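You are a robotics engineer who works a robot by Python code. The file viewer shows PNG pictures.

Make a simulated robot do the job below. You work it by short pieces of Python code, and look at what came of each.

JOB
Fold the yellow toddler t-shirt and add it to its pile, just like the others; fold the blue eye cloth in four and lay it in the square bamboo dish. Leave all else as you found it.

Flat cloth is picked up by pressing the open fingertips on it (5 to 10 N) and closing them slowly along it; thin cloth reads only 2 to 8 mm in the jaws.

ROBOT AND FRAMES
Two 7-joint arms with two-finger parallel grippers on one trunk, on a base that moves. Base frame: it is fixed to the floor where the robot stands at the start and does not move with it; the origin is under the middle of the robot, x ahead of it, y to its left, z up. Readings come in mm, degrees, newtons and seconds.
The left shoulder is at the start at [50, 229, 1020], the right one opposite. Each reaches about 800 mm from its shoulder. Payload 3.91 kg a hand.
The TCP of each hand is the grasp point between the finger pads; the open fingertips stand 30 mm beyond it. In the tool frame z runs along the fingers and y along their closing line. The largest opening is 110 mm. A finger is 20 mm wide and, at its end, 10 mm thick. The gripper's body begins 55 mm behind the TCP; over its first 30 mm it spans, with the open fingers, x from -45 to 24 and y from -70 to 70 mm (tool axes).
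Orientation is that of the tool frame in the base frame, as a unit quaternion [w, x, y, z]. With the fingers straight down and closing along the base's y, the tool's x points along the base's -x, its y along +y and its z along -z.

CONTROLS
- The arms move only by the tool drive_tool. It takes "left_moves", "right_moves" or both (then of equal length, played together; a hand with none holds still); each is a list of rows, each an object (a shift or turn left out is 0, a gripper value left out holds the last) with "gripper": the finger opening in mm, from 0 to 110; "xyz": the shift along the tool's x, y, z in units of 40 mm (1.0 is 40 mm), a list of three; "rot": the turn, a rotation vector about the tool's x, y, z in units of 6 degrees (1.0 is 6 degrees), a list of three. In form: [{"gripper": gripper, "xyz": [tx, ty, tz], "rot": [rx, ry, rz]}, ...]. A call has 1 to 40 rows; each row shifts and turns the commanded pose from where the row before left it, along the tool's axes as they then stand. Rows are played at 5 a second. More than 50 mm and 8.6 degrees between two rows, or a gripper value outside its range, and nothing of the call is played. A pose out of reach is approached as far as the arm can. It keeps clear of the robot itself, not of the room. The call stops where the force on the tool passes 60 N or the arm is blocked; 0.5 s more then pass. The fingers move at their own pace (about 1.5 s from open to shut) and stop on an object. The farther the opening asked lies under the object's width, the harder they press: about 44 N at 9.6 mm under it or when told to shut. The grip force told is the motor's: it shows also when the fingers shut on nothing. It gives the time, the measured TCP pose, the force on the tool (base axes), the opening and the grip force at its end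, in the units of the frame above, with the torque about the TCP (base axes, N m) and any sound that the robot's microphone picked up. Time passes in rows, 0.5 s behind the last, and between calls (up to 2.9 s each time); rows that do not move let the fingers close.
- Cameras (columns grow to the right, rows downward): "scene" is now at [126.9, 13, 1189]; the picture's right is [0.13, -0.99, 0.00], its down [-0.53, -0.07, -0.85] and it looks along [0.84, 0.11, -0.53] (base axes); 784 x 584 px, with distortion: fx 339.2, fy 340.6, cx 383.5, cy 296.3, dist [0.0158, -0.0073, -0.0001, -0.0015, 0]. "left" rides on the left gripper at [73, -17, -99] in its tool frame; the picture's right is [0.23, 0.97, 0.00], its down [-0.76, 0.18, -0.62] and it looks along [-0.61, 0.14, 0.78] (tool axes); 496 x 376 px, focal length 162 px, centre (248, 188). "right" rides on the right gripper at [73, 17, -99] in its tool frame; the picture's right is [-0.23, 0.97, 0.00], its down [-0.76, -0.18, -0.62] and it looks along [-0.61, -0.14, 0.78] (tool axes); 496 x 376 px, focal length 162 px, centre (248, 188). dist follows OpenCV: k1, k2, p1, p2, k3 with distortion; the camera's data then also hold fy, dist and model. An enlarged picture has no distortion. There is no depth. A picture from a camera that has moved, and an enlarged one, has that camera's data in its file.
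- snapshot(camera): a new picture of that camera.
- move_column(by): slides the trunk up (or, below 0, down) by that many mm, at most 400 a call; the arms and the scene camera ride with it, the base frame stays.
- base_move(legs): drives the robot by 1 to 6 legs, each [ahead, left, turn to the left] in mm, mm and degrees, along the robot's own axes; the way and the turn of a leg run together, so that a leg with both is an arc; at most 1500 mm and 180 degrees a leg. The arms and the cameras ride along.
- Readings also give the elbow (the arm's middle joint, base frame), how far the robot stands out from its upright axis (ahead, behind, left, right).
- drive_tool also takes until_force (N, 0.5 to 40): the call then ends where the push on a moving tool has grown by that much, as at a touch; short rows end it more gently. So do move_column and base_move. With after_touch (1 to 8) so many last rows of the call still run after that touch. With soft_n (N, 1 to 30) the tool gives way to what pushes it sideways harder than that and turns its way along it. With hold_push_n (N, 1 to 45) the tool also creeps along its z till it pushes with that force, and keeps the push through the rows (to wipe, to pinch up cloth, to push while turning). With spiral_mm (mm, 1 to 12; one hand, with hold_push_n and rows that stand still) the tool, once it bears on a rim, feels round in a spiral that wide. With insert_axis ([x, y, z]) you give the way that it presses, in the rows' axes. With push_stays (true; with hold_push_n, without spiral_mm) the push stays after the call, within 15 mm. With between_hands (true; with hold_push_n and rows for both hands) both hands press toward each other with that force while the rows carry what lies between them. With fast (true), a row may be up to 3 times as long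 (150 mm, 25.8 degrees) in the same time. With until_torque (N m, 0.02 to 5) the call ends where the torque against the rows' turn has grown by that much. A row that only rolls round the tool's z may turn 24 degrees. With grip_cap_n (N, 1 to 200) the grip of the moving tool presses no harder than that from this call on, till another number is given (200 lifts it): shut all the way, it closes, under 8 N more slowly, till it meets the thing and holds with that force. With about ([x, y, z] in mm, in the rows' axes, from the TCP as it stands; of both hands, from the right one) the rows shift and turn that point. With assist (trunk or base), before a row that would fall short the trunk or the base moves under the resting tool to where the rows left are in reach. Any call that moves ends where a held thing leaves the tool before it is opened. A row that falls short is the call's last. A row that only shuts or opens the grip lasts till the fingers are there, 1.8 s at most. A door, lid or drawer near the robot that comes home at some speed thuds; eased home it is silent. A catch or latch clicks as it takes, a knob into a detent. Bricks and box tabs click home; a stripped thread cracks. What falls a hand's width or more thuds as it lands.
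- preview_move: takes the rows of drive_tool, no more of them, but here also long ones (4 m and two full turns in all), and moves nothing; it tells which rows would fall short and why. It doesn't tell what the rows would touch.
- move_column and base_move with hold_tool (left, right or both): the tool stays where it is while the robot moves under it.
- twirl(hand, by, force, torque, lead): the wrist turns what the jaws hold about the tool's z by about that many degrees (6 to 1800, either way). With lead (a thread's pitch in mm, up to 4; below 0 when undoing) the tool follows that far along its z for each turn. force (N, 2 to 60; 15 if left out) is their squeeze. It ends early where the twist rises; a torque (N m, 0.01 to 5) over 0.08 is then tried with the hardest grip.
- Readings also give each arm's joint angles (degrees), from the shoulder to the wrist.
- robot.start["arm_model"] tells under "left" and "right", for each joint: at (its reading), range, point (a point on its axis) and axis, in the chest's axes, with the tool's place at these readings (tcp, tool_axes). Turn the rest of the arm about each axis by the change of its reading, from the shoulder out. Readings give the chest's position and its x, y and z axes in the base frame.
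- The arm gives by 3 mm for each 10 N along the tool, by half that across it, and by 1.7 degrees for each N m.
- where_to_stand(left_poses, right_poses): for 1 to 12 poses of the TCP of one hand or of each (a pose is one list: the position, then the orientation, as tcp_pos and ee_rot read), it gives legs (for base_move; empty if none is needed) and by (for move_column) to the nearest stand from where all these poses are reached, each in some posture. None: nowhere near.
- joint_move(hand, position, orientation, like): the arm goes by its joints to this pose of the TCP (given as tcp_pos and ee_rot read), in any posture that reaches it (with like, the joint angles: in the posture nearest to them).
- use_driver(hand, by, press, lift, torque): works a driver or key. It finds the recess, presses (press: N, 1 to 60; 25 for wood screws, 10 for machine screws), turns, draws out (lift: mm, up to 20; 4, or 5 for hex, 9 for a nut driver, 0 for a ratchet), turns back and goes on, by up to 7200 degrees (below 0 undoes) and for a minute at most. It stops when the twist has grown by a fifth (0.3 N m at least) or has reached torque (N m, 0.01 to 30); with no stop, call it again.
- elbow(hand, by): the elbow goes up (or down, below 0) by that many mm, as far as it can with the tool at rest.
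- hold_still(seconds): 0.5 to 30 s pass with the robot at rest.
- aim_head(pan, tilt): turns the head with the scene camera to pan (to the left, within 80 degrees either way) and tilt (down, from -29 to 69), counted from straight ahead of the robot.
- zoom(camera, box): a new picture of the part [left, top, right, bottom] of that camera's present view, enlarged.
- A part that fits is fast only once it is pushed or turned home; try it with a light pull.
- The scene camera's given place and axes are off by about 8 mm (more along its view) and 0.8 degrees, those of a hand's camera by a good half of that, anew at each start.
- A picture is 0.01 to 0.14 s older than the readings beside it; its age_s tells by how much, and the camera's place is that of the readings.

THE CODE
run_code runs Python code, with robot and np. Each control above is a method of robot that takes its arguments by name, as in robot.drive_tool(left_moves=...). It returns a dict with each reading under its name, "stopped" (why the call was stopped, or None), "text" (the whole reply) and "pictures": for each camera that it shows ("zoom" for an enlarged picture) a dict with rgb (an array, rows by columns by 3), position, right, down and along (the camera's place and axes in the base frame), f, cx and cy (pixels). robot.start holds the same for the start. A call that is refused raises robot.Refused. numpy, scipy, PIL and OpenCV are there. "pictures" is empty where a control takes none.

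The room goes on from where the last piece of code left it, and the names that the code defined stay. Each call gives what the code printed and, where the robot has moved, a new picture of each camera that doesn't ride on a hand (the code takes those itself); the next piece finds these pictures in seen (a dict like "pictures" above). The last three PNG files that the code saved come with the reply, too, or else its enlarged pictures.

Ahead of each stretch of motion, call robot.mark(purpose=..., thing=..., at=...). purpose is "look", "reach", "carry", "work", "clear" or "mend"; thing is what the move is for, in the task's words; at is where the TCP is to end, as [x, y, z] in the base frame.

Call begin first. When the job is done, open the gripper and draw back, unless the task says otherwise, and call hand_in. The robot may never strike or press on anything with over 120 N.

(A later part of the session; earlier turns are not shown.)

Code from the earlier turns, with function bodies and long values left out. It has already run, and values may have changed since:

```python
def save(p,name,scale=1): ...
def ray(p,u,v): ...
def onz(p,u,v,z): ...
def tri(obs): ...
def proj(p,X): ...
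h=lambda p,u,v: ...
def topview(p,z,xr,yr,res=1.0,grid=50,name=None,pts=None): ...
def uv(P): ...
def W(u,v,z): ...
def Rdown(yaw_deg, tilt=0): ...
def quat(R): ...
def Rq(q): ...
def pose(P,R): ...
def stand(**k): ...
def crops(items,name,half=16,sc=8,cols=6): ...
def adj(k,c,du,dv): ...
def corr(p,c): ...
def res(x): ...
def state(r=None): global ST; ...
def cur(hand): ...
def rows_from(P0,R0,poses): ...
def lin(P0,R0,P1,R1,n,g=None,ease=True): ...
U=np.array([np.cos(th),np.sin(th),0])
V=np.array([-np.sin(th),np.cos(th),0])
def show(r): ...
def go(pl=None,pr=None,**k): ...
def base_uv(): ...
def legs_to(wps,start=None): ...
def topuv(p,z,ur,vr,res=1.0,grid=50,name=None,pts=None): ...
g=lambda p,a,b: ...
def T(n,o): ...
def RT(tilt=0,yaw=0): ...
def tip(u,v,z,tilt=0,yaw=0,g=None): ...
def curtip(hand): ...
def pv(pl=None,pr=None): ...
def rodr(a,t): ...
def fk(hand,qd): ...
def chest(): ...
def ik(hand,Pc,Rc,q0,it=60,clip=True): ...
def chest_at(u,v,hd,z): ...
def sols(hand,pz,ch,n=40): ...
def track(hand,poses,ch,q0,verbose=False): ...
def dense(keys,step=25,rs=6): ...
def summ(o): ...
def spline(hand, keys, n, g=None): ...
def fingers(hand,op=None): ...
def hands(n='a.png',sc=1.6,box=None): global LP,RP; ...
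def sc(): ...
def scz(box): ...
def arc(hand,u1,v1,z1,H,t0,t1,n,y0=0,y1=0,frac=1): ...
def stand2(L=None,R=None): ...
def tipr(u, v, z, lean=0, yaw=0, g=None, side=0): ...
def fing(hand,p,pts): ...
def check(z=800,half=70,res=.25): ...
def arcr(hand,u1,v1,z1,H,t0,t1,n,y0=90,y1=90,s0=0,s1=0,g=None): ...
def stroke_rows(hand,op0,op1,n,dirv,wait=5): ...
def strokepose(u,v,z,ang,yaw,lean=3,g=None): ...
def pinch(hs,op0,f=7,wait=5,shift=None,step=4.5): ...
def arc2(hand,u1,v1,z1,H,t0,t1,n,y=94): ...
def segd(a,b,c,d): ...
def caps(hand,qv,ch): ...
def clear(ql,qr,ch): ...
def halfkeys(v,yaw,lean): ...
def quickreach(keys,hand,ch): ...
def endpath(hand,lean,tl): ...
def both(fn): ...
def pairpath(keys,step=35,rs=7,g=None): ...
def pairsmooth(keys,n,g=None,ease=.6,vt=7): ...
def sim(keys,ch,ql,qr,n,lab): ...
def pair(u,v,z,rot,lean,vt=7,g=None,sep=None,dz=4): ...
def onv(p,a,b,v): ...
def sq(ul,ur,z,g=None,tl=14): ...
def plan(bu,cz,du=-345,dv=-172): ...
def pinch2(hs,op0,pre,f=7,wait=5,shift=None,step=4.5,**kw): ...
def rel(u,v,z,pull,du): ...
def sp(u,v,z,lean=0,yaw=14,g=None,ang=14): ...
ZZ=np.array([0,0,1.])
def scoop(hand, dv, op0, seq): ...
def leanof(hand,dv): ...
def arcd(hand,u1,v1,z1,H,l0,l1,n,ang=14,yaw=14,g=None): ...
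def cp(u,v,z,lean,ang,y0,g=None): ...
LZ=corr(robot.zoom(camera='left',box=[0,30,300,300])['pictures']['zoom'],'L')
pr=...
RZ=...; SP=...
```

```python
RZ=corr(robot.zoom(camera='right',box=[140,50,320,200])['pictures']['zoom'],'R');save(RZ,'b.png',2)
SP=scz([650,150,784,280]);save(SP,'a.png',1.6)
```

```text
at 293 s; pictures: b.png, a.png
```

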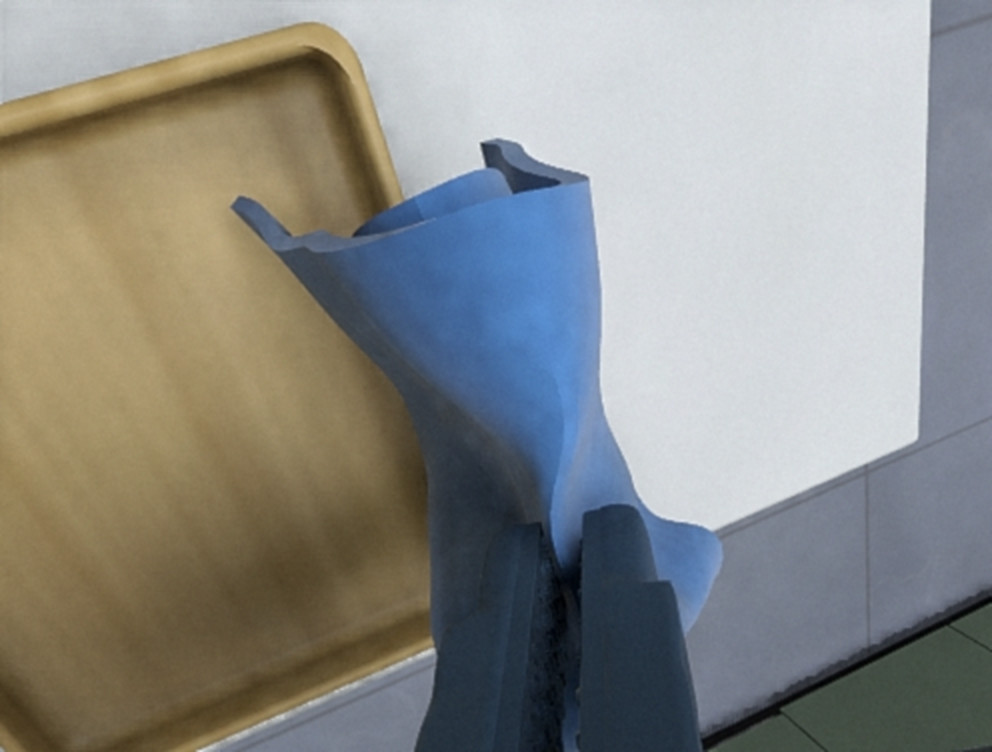

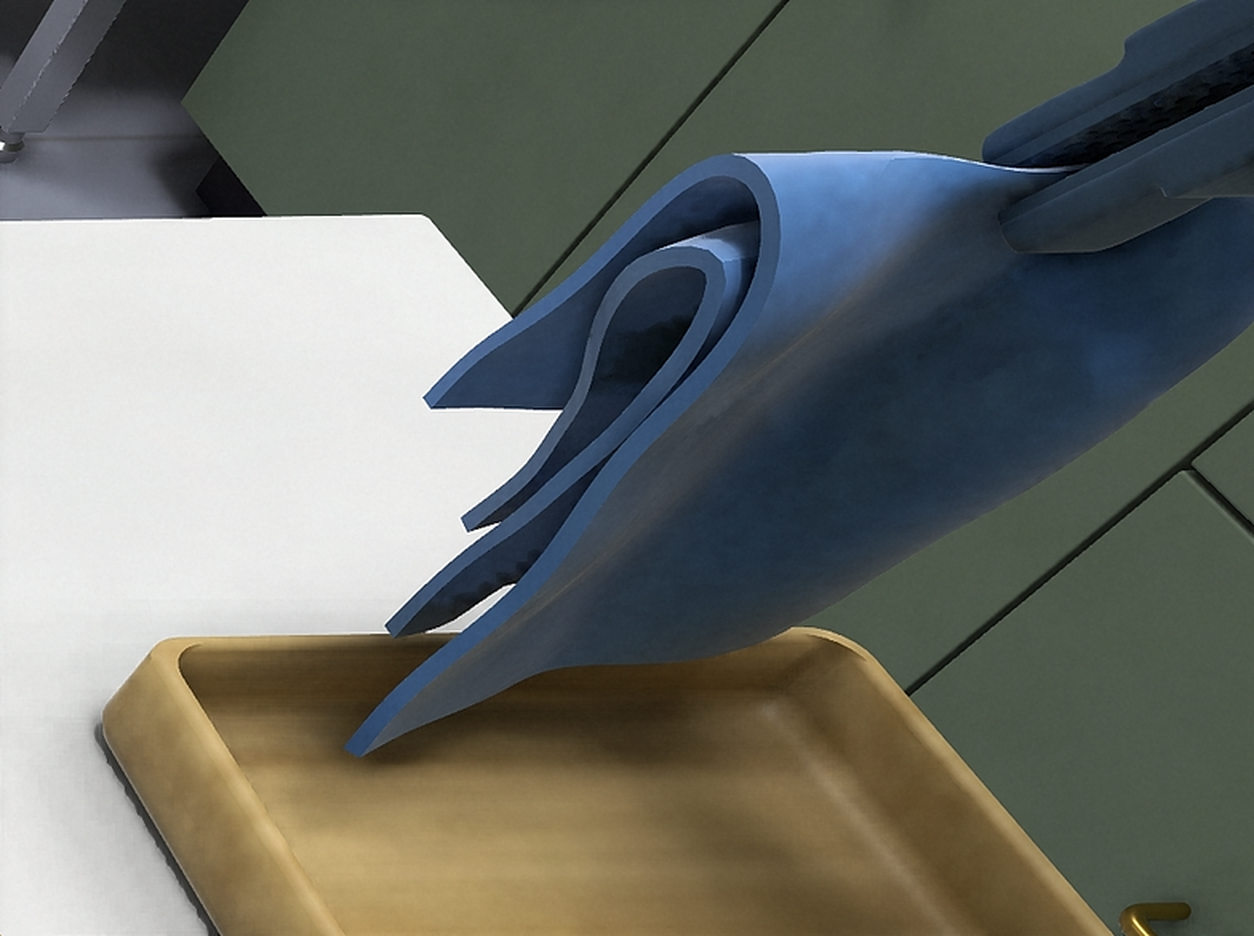

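```python
T('bottom',[(SP,354/1.6,752/1.6),(RZ,237/2,201/2)])
T('top',[(SP,428/1.6,403/1.6),(RZ,486/2,143/2)])
def onu(p,x,y,u):
    o,d=ray(p,x,y);t=(u-uv(o)[0])/(d@U);return uv(o+t*d)
for nme,s in(('bottom',(354,752)),('b2',(520,580)),('b3',(620,450)),('second',(393,632)),('third',(466,523)),('top',(428,403)),('apex',(745,158)),('inner apex',(690,248))):
    print(nme,[onu(SP,s[0]/1.6,s[1]/1.6,u).round() for u in (855,865,880)])
print('tip',onu(SP,1000/1.6,190/1.6,905))
```

```text
bottom [ 863.96 -267.48  820.92] [1.5, 1.5]
top [ 864.72 -213.06  888.56] [2.0, 2.0]
bottom [array([ 855., -273.,  828.]), array([ 865., -265.,  819.]), array([ 880., -253.,  806.])]
b2 [array([ 855., -273.,  887.]), array([ 865., -265.,  880.]), array([ 880., -252.,  868.])]
b3 [array([ 855., -268.,  923.]), array([ 865., -260.,  915.]), array([ 880., -247.,  904.])]
second [array([ 855., -257.,  855.]), array([ 865., -248.,  846.]), array([ 880., -236.,  834.])]
third [array([ 855., -251.,  885.]), array([ 865., -242.,  878.]), array([ 880., -230.,  866.])]
top [array([ 855., -219.,  896.]), array([ 865., -210.,  888.]), array([ 880., -196.,  876.])]
apex [array([ 855., -240.,  979.]), array([ 865., -232.,  972.]), array([ 880., -218.,  963.])]
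inner apex [array([ 855., -245.,  960.]), array([ 865., -237.,  953.]), array([ 880., -224.,  943.])]
tip [ 905.   -249.84  976.42]
at 293 s; pictures: none, as the robot has not moved
```

```python
pr=spline('right',[cp(925,-242,974,25,-90,0),cp(926,-247,965,25,-90,0),cp(927,-269,953,25,-90,0),cp(927,-290,937,26,-90,0),cp(927,-301,918,27,-90,0),cp(927,-304,902,27,-90,0)],11,0)
robot.mark(purpose='carry',thing='blue eye cloth',at=[float(x) for x in cp(927,-352,822,25,-90,0)[0]])
if 'every row' in pv(None,pr):
    r=go(None,pr);show(r);print(curtip('right'))
    RZ=corr(robot.zoom(camera='right',box=[90,20,390,240])['pictures']['zoom'],'R');save(RZ,'b.png',2)
    SP=scz([620,190,784,335]);save(SP,'a.png',1.6)
```

```text
every row is in reach
stopped None; time 295.2; left_tcp_pos [738.7, -299.9, 904.4]; right_tcp_pos [1456.0, 25.5, 929.1]; left_opening 26.2; right_opening 6.1; left_ft_force [-0.1, 0.2, -0.1]; right_ft_force [-0.5, 0.5, 0.5]; left_finger_force 0.0; right_finger_force 25.1; left_elbow [498.0, -476.2, 1134.1]; right_elbow [1491.9, -358.0, 1118.0]; robot x, y, heading [1012.8, -602.0, 104.7]; stands out [520.0, 300.0, 520.0, 630.0]; chest position [1009.8, -599.4, 1177.5]; 
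[ 926.77 -303.83  902.36]
at 296 s; pictures: scene, b.png, a.png
```

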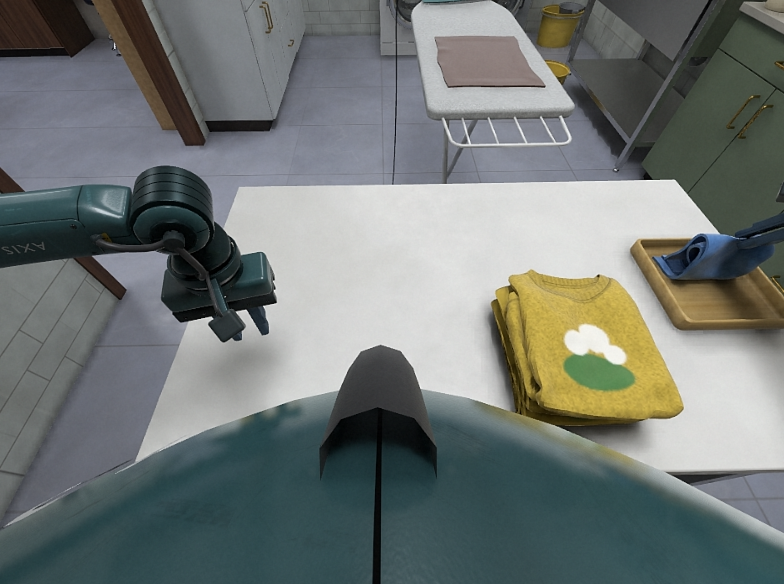

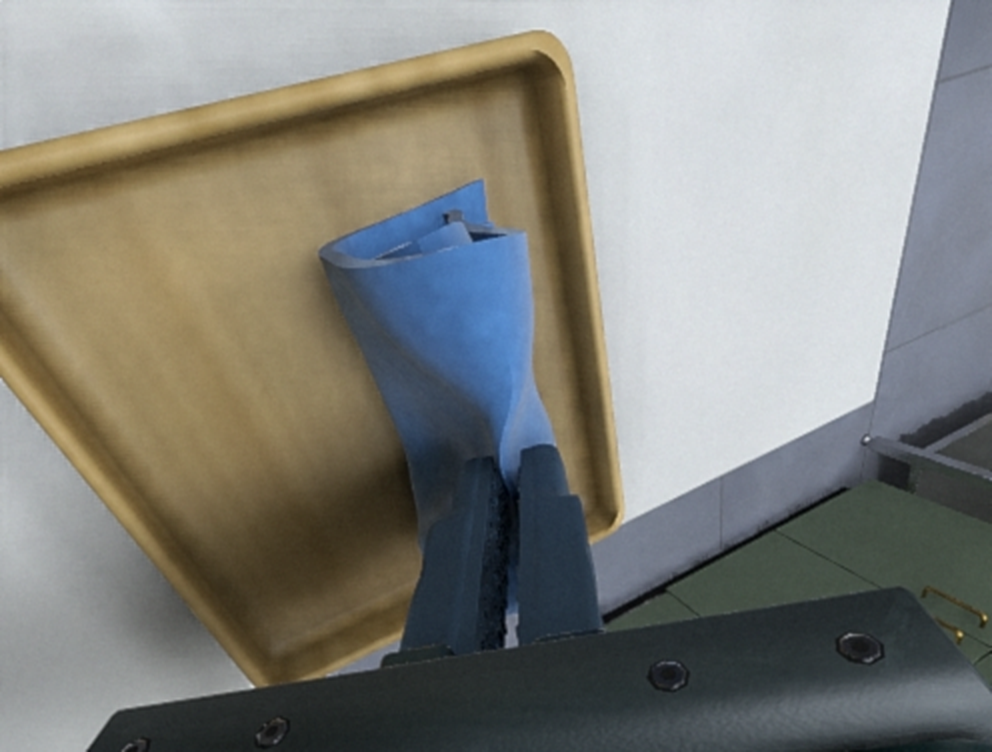

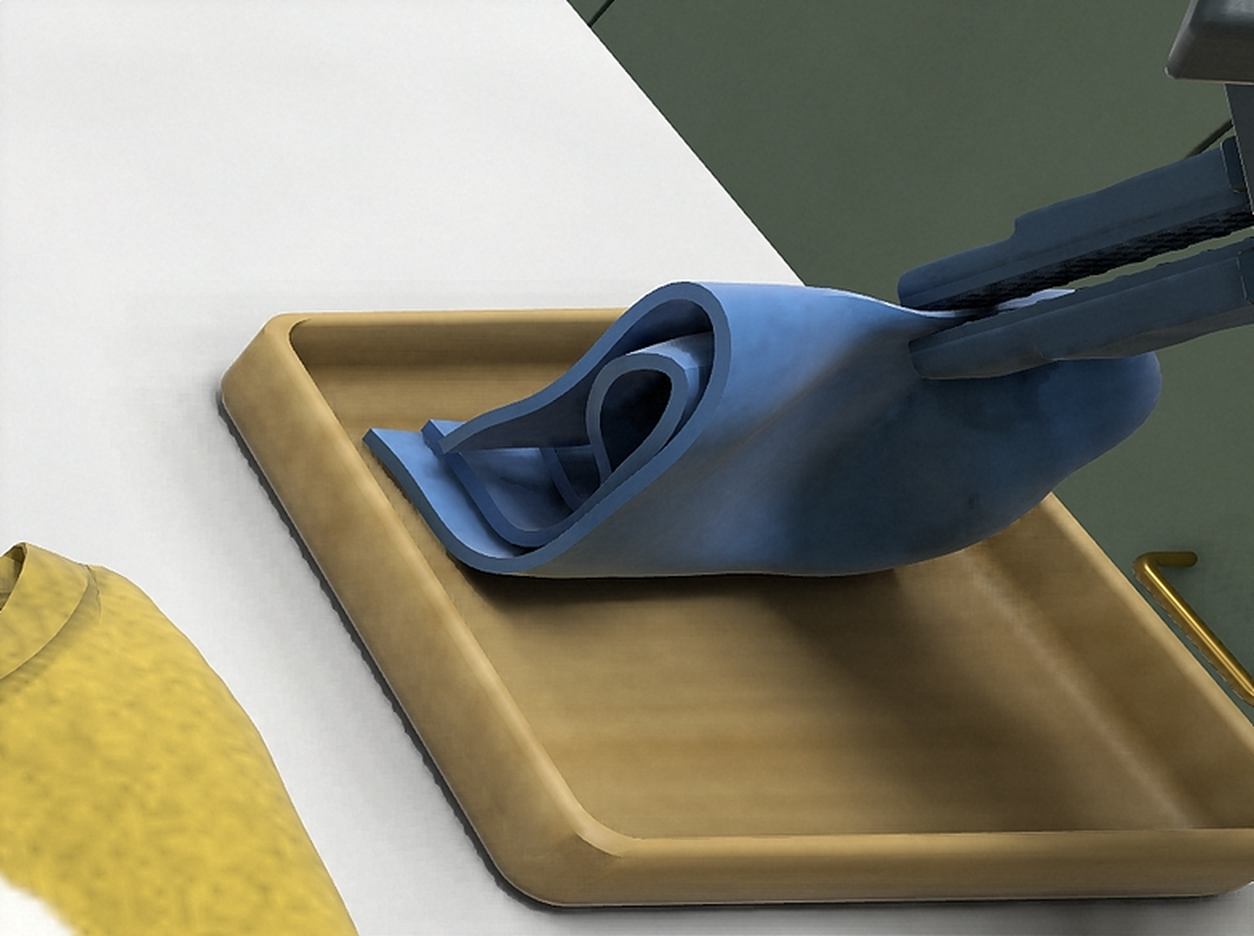

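```python
for nme,s,zs in(('bottom',(370,432),(803,806)),('second',(430,422),(807,812)),('third',(545,450),(810,815)),('top',(447,447),(812,820,830)),('touch',(490,572),(802,806))):
    print(nme,[uv(onz(SP,s[0]/1.6,s[1]/1.6,z)).round() for z in zs])
print('R bottom',[uv(onz(RZ,483/2,180/2,z)).round() for z in (808,812)])
print('R top',[uv(onz(RZ,453/2,213/2,z)).round() for z in (815,825,835)])
T('top',[(SP,447/1.6,447/1.6),(RZ,453/2,213/2)])
T('bottom',[(SP,370/1.6,432/1.6),(RZ,483/2,180/2)])
```

```text
bottom [array([ 857., -256.,  803.]), array([ 854., -259.,  806.])]
second [array([ 872., -256.,  807.]), array([ 867., -260.,  812.])]
third [array([ 897., -270.,  810.]), array([ 891., -275.,  815.])]
top [array([ 867., -270.,  812.]), array([ 858., -277.,  820.]), array([ 847., -286.,  830.])]
touch [array([ 867., -309.,  802.]), array([ 863., -312.,  806.])]
R bottom [array([ 866., -253.,  808.]), array([ 865., -255.,  812.])]
R top [array([ 872., -270.,  815.]), array([ 871., -273.,  825.]), array([ 870., -277.,  835.])]
top [ 872.21 -266.5   807.38] [0.3, 0.3]
bottom [ 866.37 -247.57  794.25] [0.6, 0.6]
at 296 s; pictures: none, as the robot has not moved
```

```python
pr=spline('right',[cp(927,-312,880,26,-90,0),cp(927,-326,855,24,-90,0),cp(927,-339,835,22,-90,0),cp(927,-345,824,20,-90,0)],8,0)
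if 'every row' in pv(None,pr):
    r=go(None,pr);show(r);print(curtip('right'))
    RZ=corr(robot.zoom(camera='right',box=[90,20,390,240])['pictures']['zoom'],'R');save(RZ,'b.png',2)
    SP=scz([620,200,784,335]);save(SP,'a.png',1.6)
    topuv(RZ,814,(820,1030),(-420,-215),.25,20,'top.png')
```

```text
every row is in reach
stopped None; time 297.6; left_tcp_pos [738.2, -300.2, 904.2]; right_tcp_pos [1466.1, -9.1, 857.3]; left_opening 26.2; right_opening 6.1; left_ft_force [0.0, 0.1, -0.1]; right_ft_force [-0.3, 0.7, 8.5]; left_finger_force 0.0; right_finger_force 24.8; left_elbow [498.0, -476.2, 1134.1]; right_elbow [1494.0, -365.2, 1112.1]; robot x, y, heading [1012.8, -602.0, 104.7]; stands out [490.0, 300.0, 520.0, 630.0]; chest position [1009.2, -600.3, 1177.9]; 
[ 927.64 -342.63  829.32]
at 298 s; pictures: scene, b.png, a.png, top.png
```

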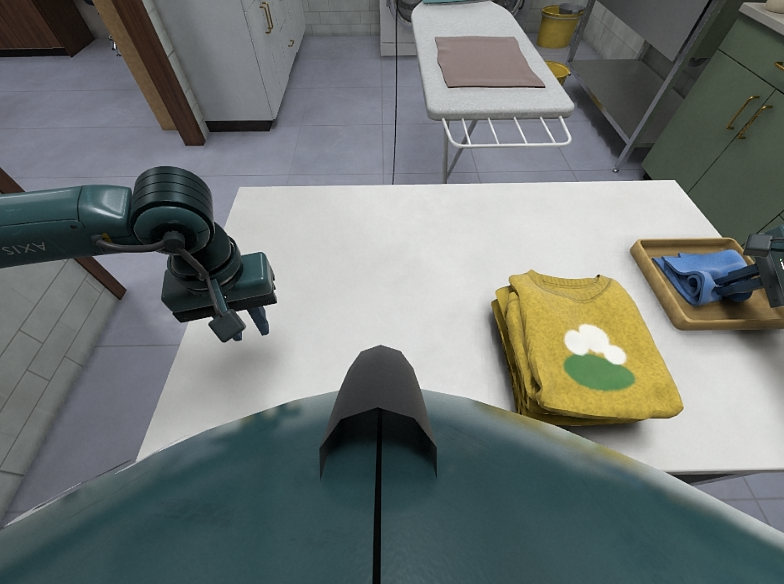

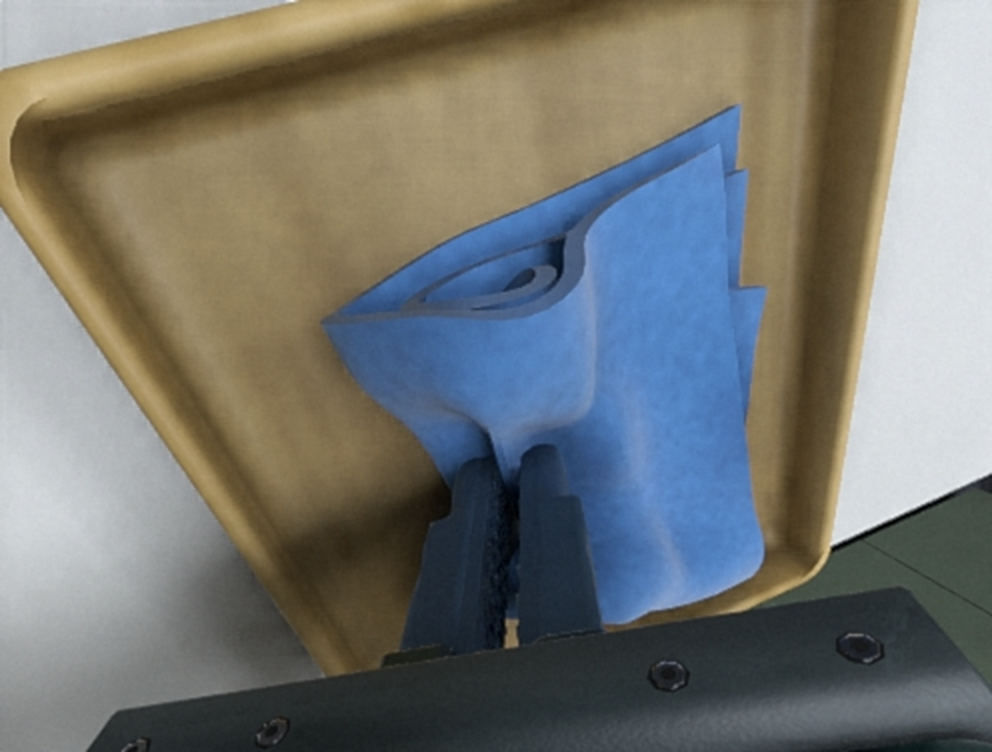

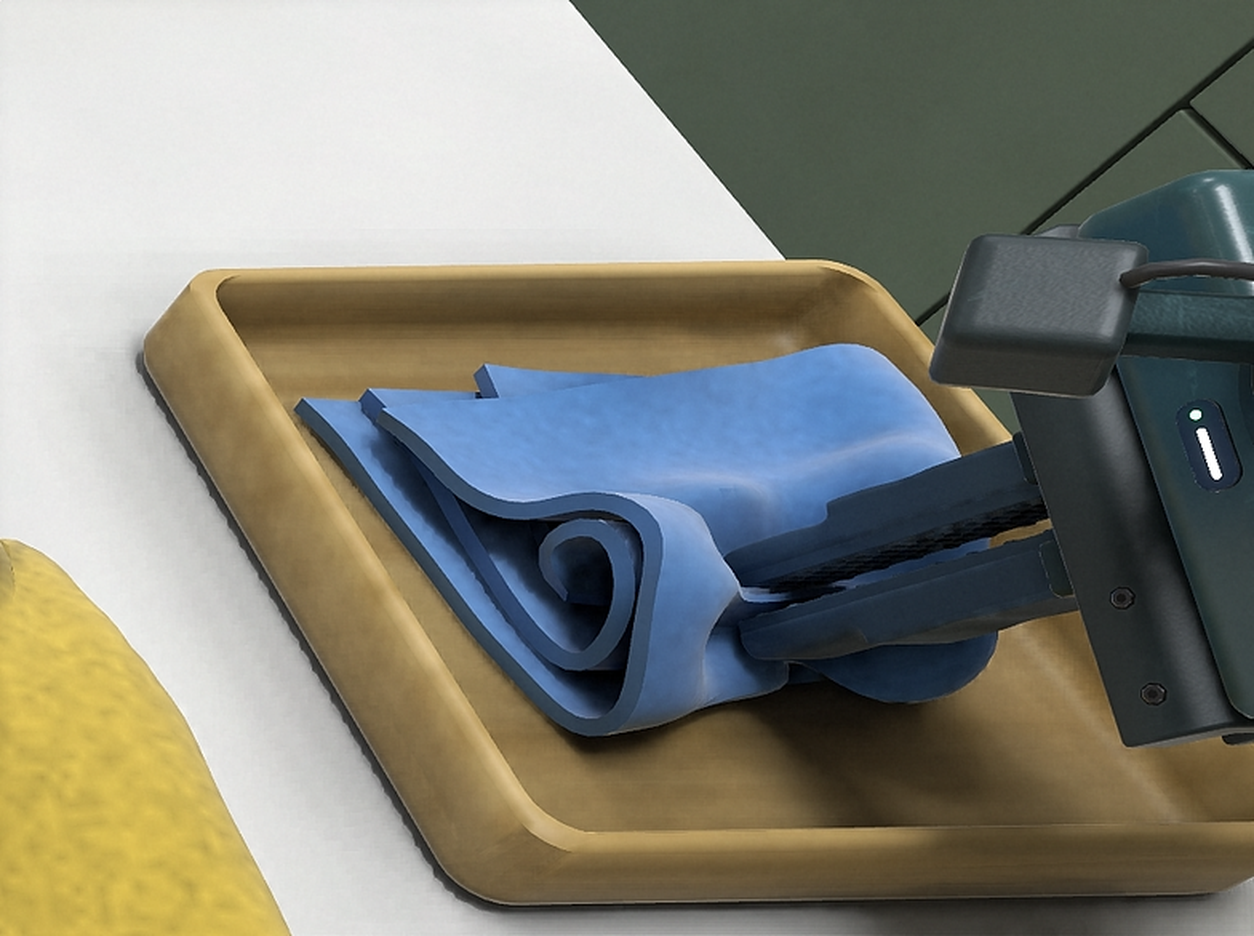

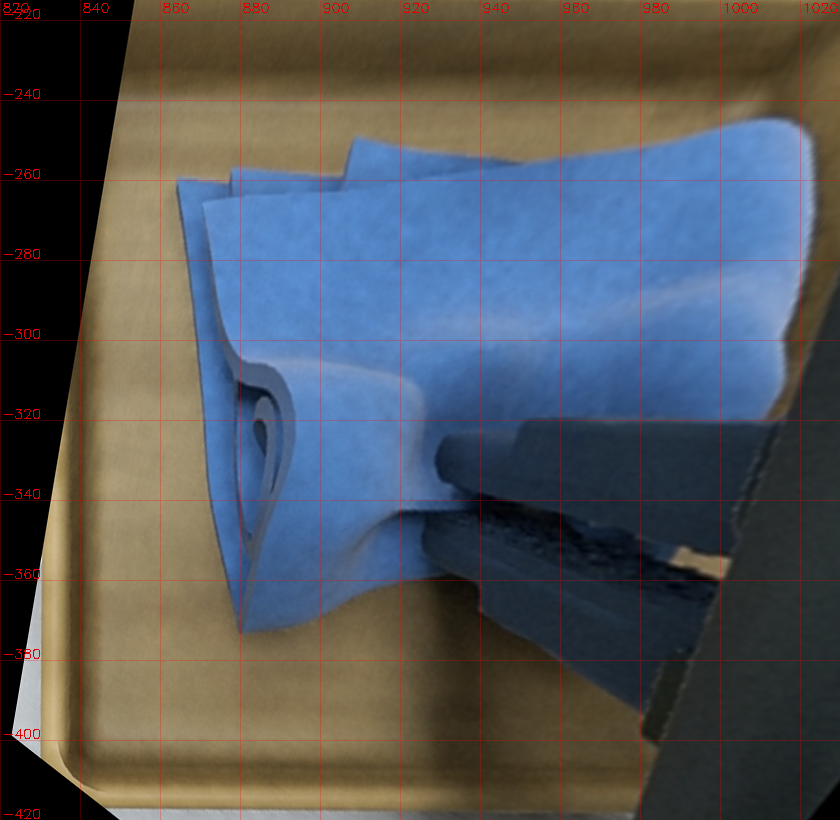

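```python
a=curtip('right')
K=[(0,835,20,26),(2,837,19,26),(8,838,16,26),(16,840,13,26),(24,846,10,26),(31,860,7,26),(35,882,4,26),(35,905,2,26),(33,918,0,26)]
pr=[cp(a[0],a[1]-s,z,l,-90,0,g) for s,z,l,g in K]
robot.mark(purpose='clear',thing='blue eye cloth',at=[float(x) for x in pr[-1][0]])
if 'every row' in pv(None,pr):
    r=go(None,pr);show(r);print(curtip('right'))
    RZ=corr(robot.zoom(camera='right',box=[170,60,420,250])['pictures']['zoom'],'R');save(RZ,'b.png',2)
    SP=scz([620,200,784,335]);save(SP,'a.png',1.6)
    topuv(RZ,818,(820,1030),(-420,-215),.25,20,'top.png')
```

```text
every row is in reach
stopped None; time 299.9; left_tcp_pos [738.6, -299.7, 904.2]; right_tcp_pos [1471.5, -30.2, 944.7]; left_opening 26.2; right_opening 26.2; left_ft_force [-0.1, 0.3, 0.0]; right_ft_force [-0.4, 0.7, 0.3]; left_finger_force 0.0; right_finger_force 0.1; left_elbow [498.3, -475.1, 1134.1]; right_elbow [1474.9, -327.8, 1119.1]; robot x, y, heading [1012.8, -601.9, 104.7]; stands out [500.0, 300.0, 520.0, 630.0]; chest position [1009.8, -599.4, 1177.7]; 
[ 927.26 -375.57  914.7 ]
at 300 s; pictures: scene, b.png, a.png, top.png
```

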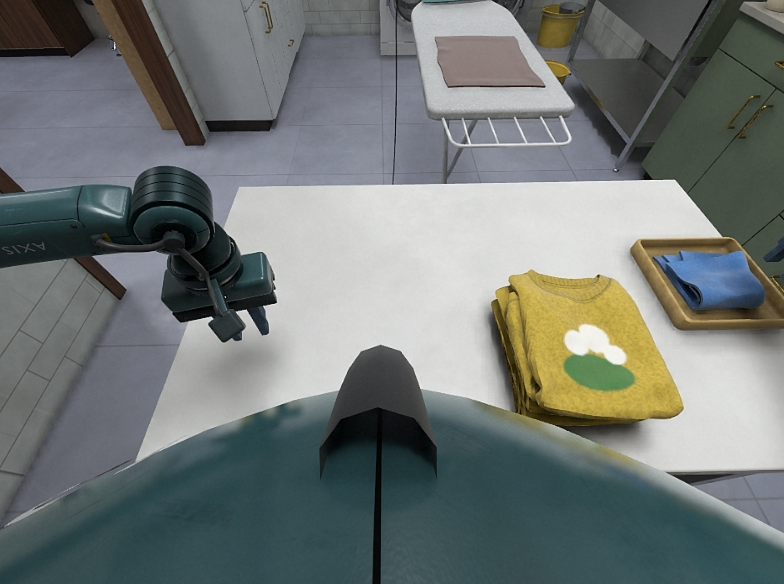

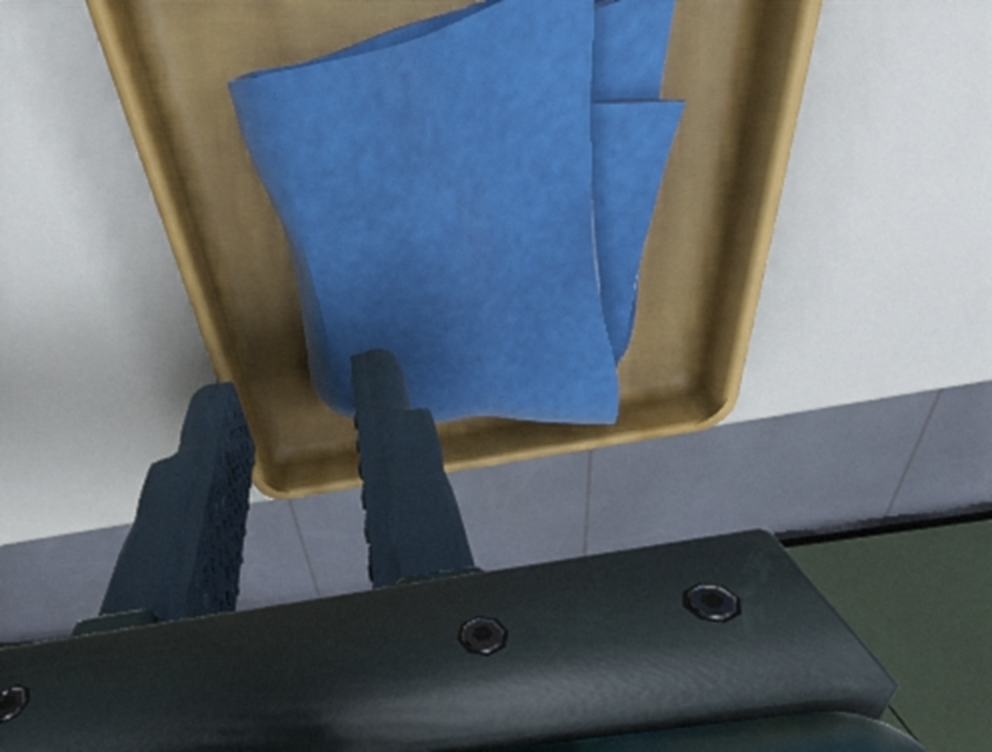

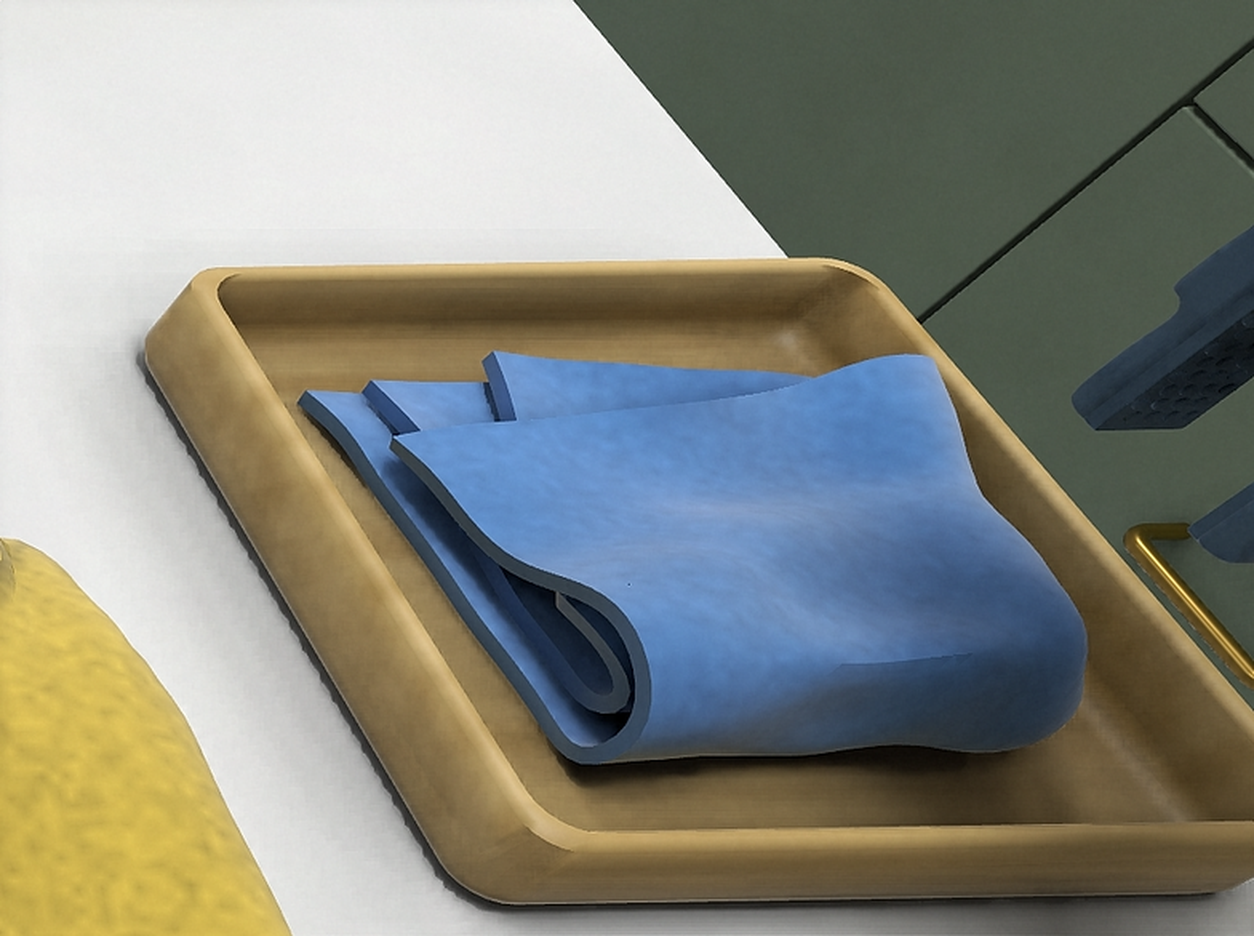

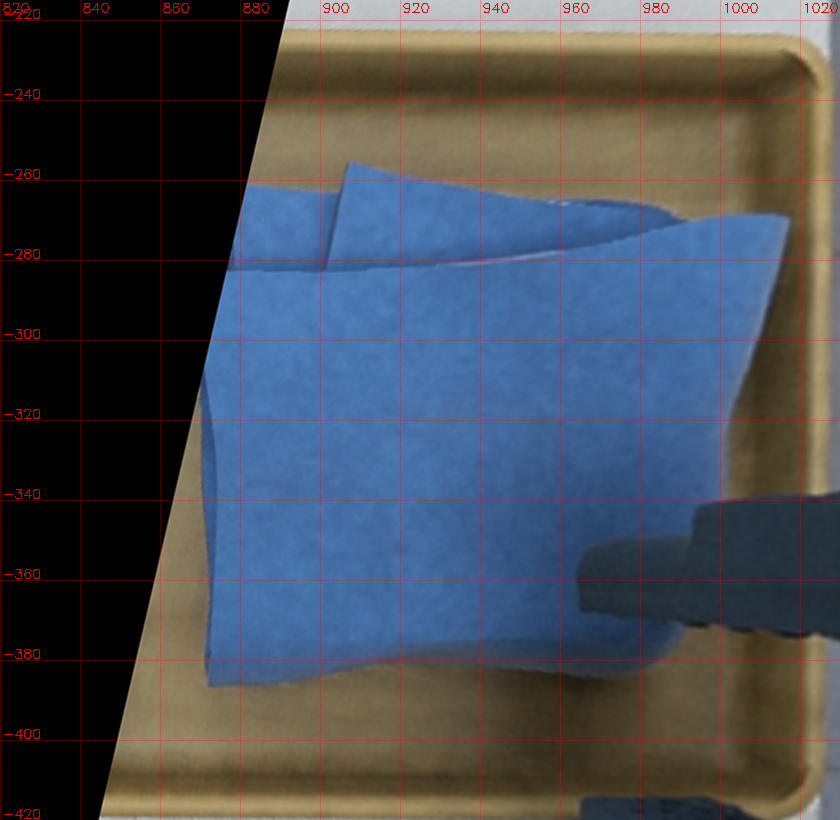

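```python
RZ2=corr(robot.zoom(camera='right',box=[190,10,430,192])['pictures']['zoom'],'R');save(RZ2,'b.png',2)
topuv(RZ2,818,(840,1030),(-400,-225),.2,10,'top.png')
for nme,s in(('loop top',(600,590)),('loop front',(650,670)),('loop bottom',(585,762)),('top corner',(393,440)),('top mid',(500,555))):
    print(nme,[onu(SP,s[0]/1.6,s[1]/1.6,u).round() for u in (860,866)])
T('third',[(SP,494/1.6,352/1.6),(RZ,684/2,100/2)])
T('top closed',[(SP,930/1.6,356/1.6),(RZ,616/2,422/2)])
print(uv(RZ2['position']))
```

```text
loop top [array([ 860., -352.,  839.]), array([ 866., -348.,  834.])]
loop front [array([ 860., -375.,  838.]), array([ 866., -371.,  833.])]
loop bottom [array([ 860., -383.,  811.]), array([ 866., -380.,  806.])]
top corner [array([ 860., -283.,  815.]), array([ 866., -279.,  810.])]
top mid [array([ 860., -328.,  823.]), array([ 866., -324.,  817.])]
third [ 907.54 -251.05  811.74] [1.9, 1.9]
top closed [1009.45 -268.06  825.02] [4.2, 4.2]
[ 858.64 -355.57 1043.44]
at 300 s; pictures: b.png, top.png
```

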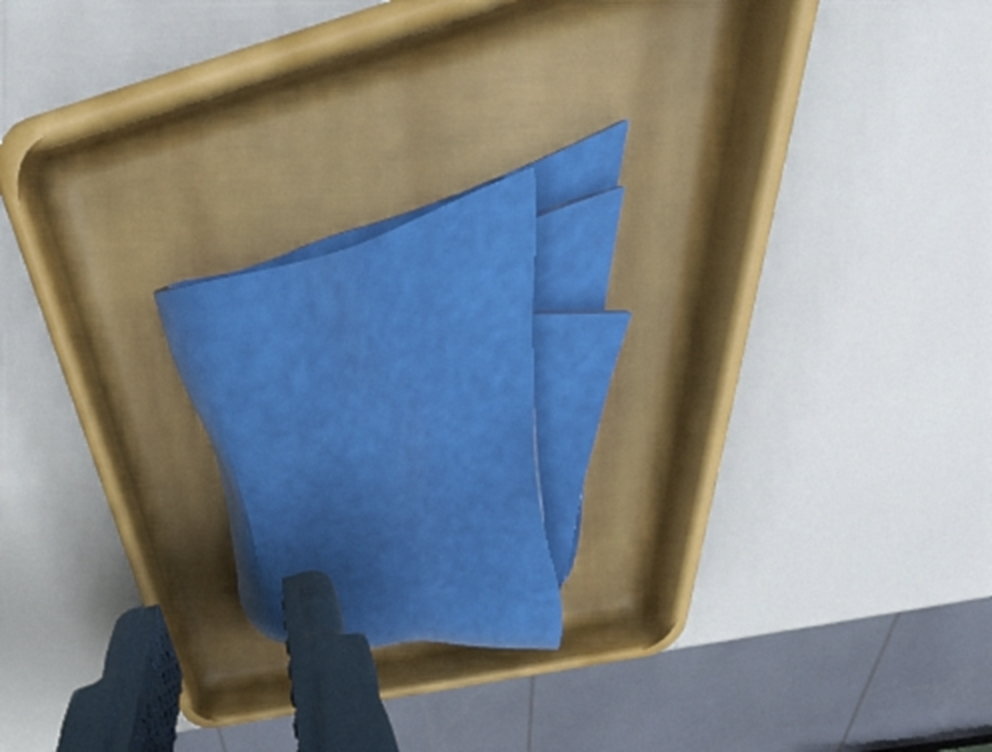

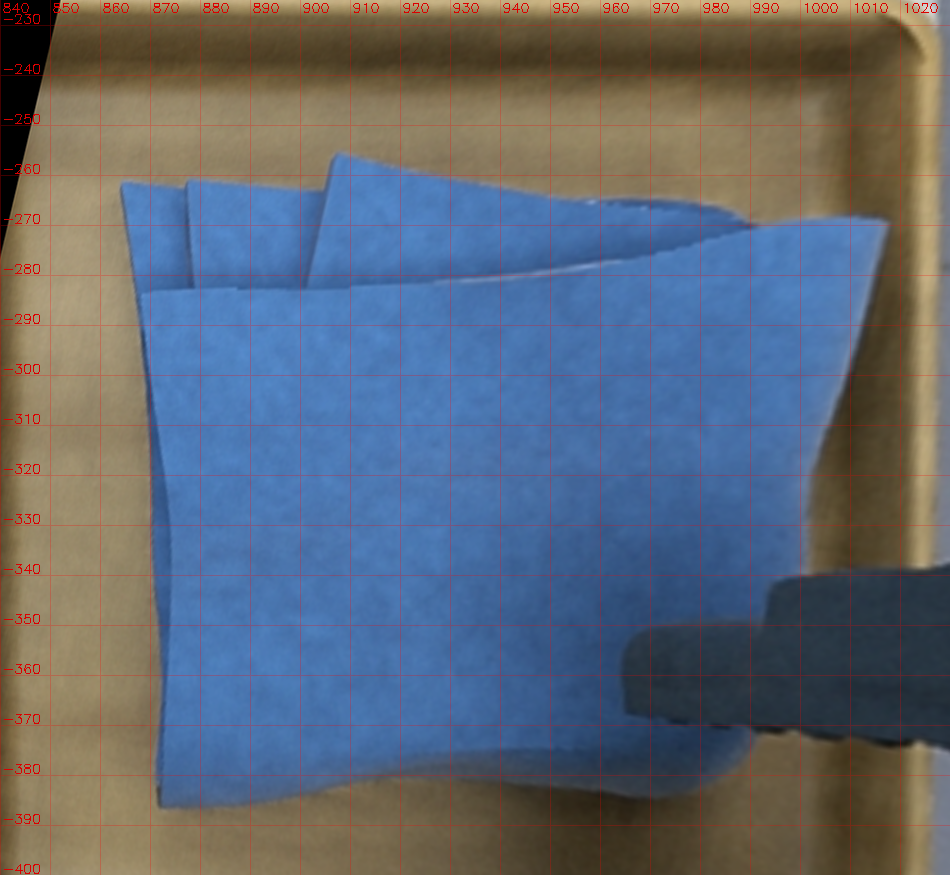

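```python
pr=spline('right',[tipr(912,-320,885,4,-42,None,2),tipr(897,-268,846,8,-3,None,5),tipr(896,-264,830,8,0,None,5)],14,26)
robot.mark(purpose='mend',thing='blue eye cloth',at=[float(x) for x in pr[-1][0]])
if 'every row' in pv(None,pr):
    r=go(None,pr);show(r);print(curtip('right'),r['right_moment'])
    F0=np.array(r['right_ft_force']);M0=np.array(r['right_moment'])
    RZ=corr(robot.zoom(camera='right',box=[158,70,338,207])['pictures']['zoom'],'R');save(RZ,'b.png',2)
    SP=scz([620,200,784,335]);save(SP,'a.png',1.4)
    topuv(RZ,816,(850,950),(-320,-230),.12,10,'top.png',pts=[uv(f) for f in fingers('right')])
```

```text
every row is in reach
stopped None; time 303.2; left_tcp_pos [738.7, -299.8, 904.3]; right_tcp_pos [1411.6, 64.0, 857.6]; left_opening 26.2; right_opening 26.2; left_ft_force [-0.1, 0.2, 0.1]; right_ft_force [-0.2, 1.2, 0.3]; left_finger_force 0.0; right_finger_force 0.1; left_elbow [498.3, -475.1, 1134.1]; right_elbow [1403.0, -263.0, 1080.9]; robot x, y, heading [1012.9, -602.0, 104.7]; stands out [580.0, 300.0, 520.0, 600.0]; chest position [1009.9, -599.6, 1177.5]; 
[ 896.51 -264.84  827.98] [-0.19, -0.04, -0.01]
at 303 s; pictures: scene, b.png, a.png, top.png
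```

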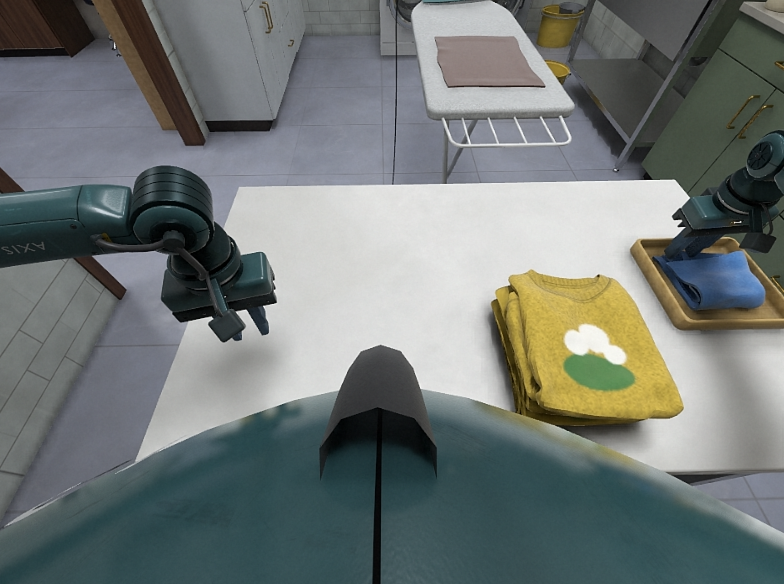

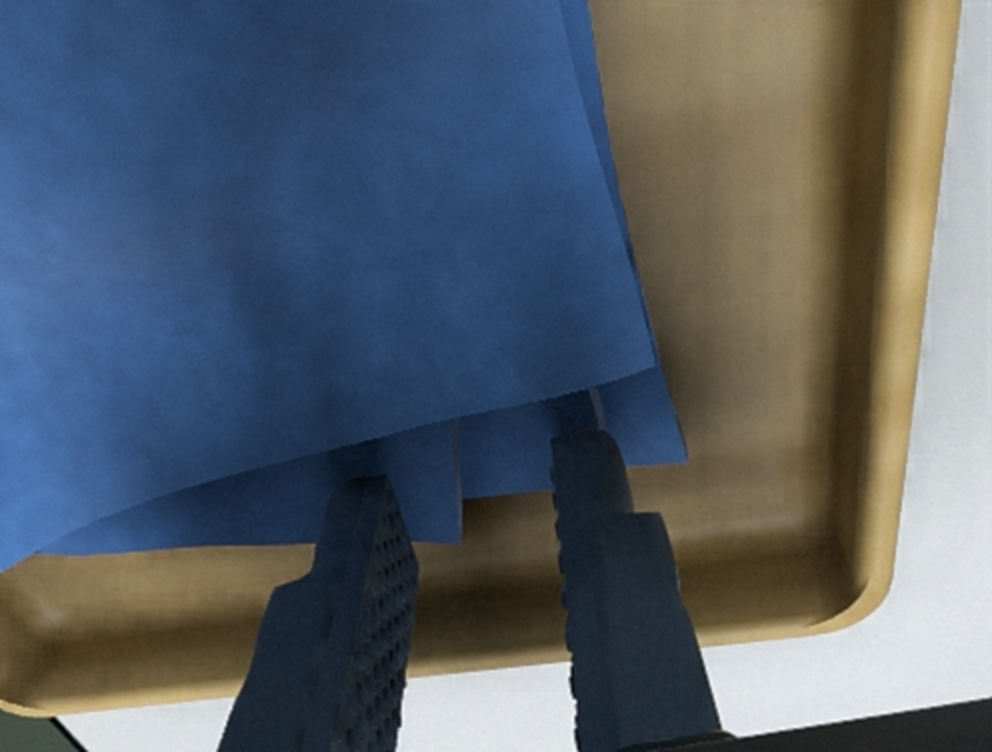

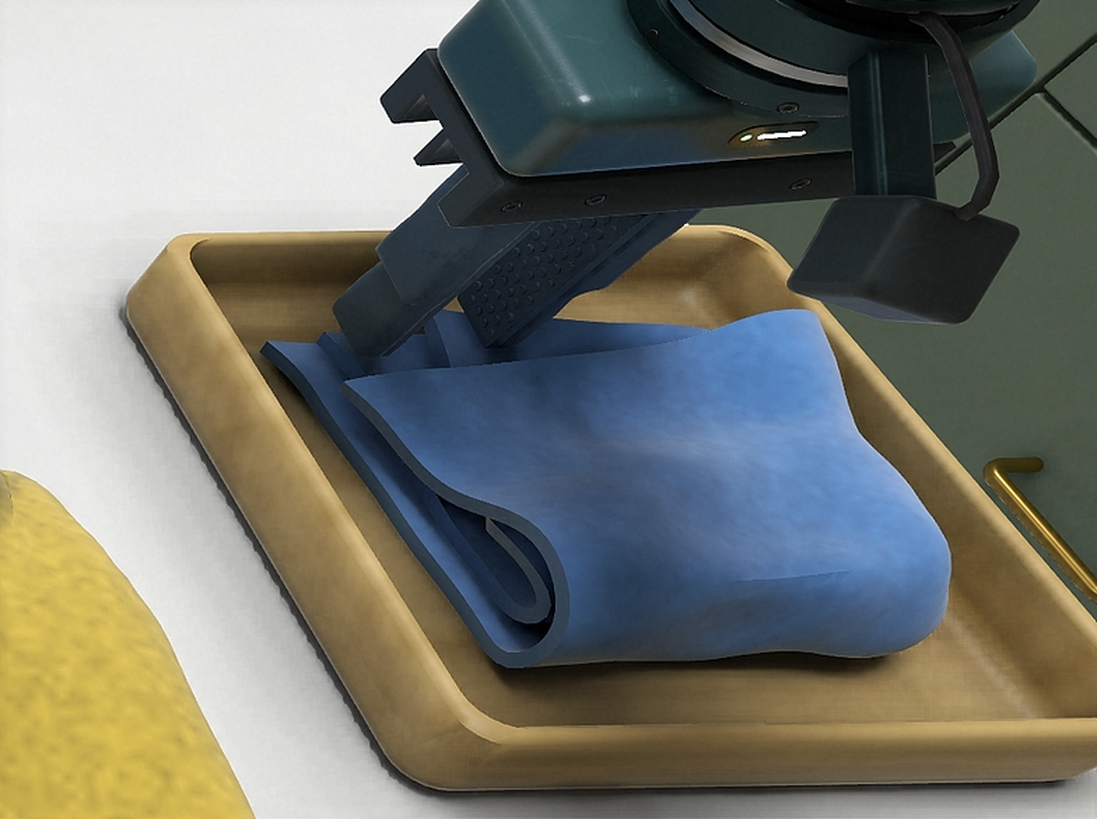

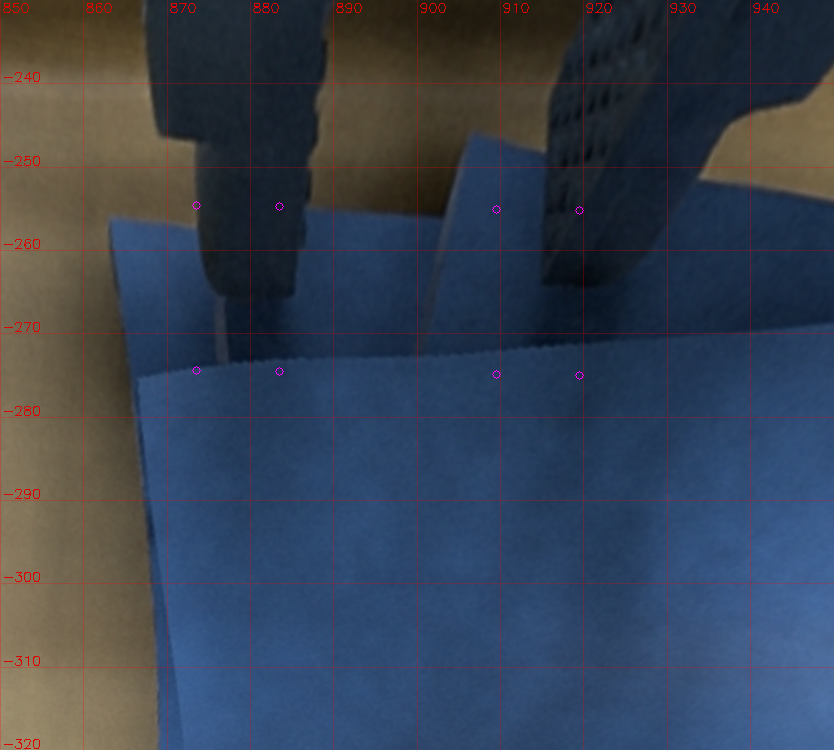

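```python
P0,R0=cur('right')
P1=P0+U*(-1.5)+V*3.5-ZZ*3
pr=[(P1,R0,None)]*6
r=go(None,pr,hold_push_n=5);show(r);print(curtip('right'),r['right_moment'],leanof('right',-U))
F=np.array(r['right_ft_force'])-F0;M=np.array(r['right_moment'])-M0;dv=-U;ax=np.cross(dv,ZZ)
print('Fd',F@dv,'Fz',F[2],'M',M@ax,'x toward pin from tip centre',((M@ax-.03*F@dv)/F[2])*1000+2.6)
RZ=corr(robot.zoom(camera='right',box=[158,70,338,207])['pictures']['zoom'],'R');save(RZ,'b.png',2)
SP=scz([640,230,730,298]);save(SP,'a.png',1.4)
```

```text
stopped None; time 304.6; left_tcp_pos [738.6, -299.9, 904.2]; right_tcp_pos [1409.5, 67.6, 849.8]; left_opening 26.2; right_opening 26.2; left_ft_force [0.0, 0.3, 0.0]; right_ft_force [-0.1, 0.5, 2.5]; left_finger_force 0.0; right_finger_force 0.2; left_elbow [498.3, -475.1, 1134.1]; right_elbow [1396.1, -259.1, 1078.0]; robot x, y, heading [1012.8, -602.0, 104.7]; stands out [580.0, 300.0, 520.0, 600.0]; chest position [1009.7, -599.7, 1177.5]; 
[ 895.37 -260.77  820.19] [-0.11, -0.05, 0.0] 5.044385498640772
Fd 0.08358564247274576 Fz 2.2 M -0.03025889541824664 x toward pin from tip centre -12.29384758746773
at 305 s; pictures: scene, b.png, a.png
```

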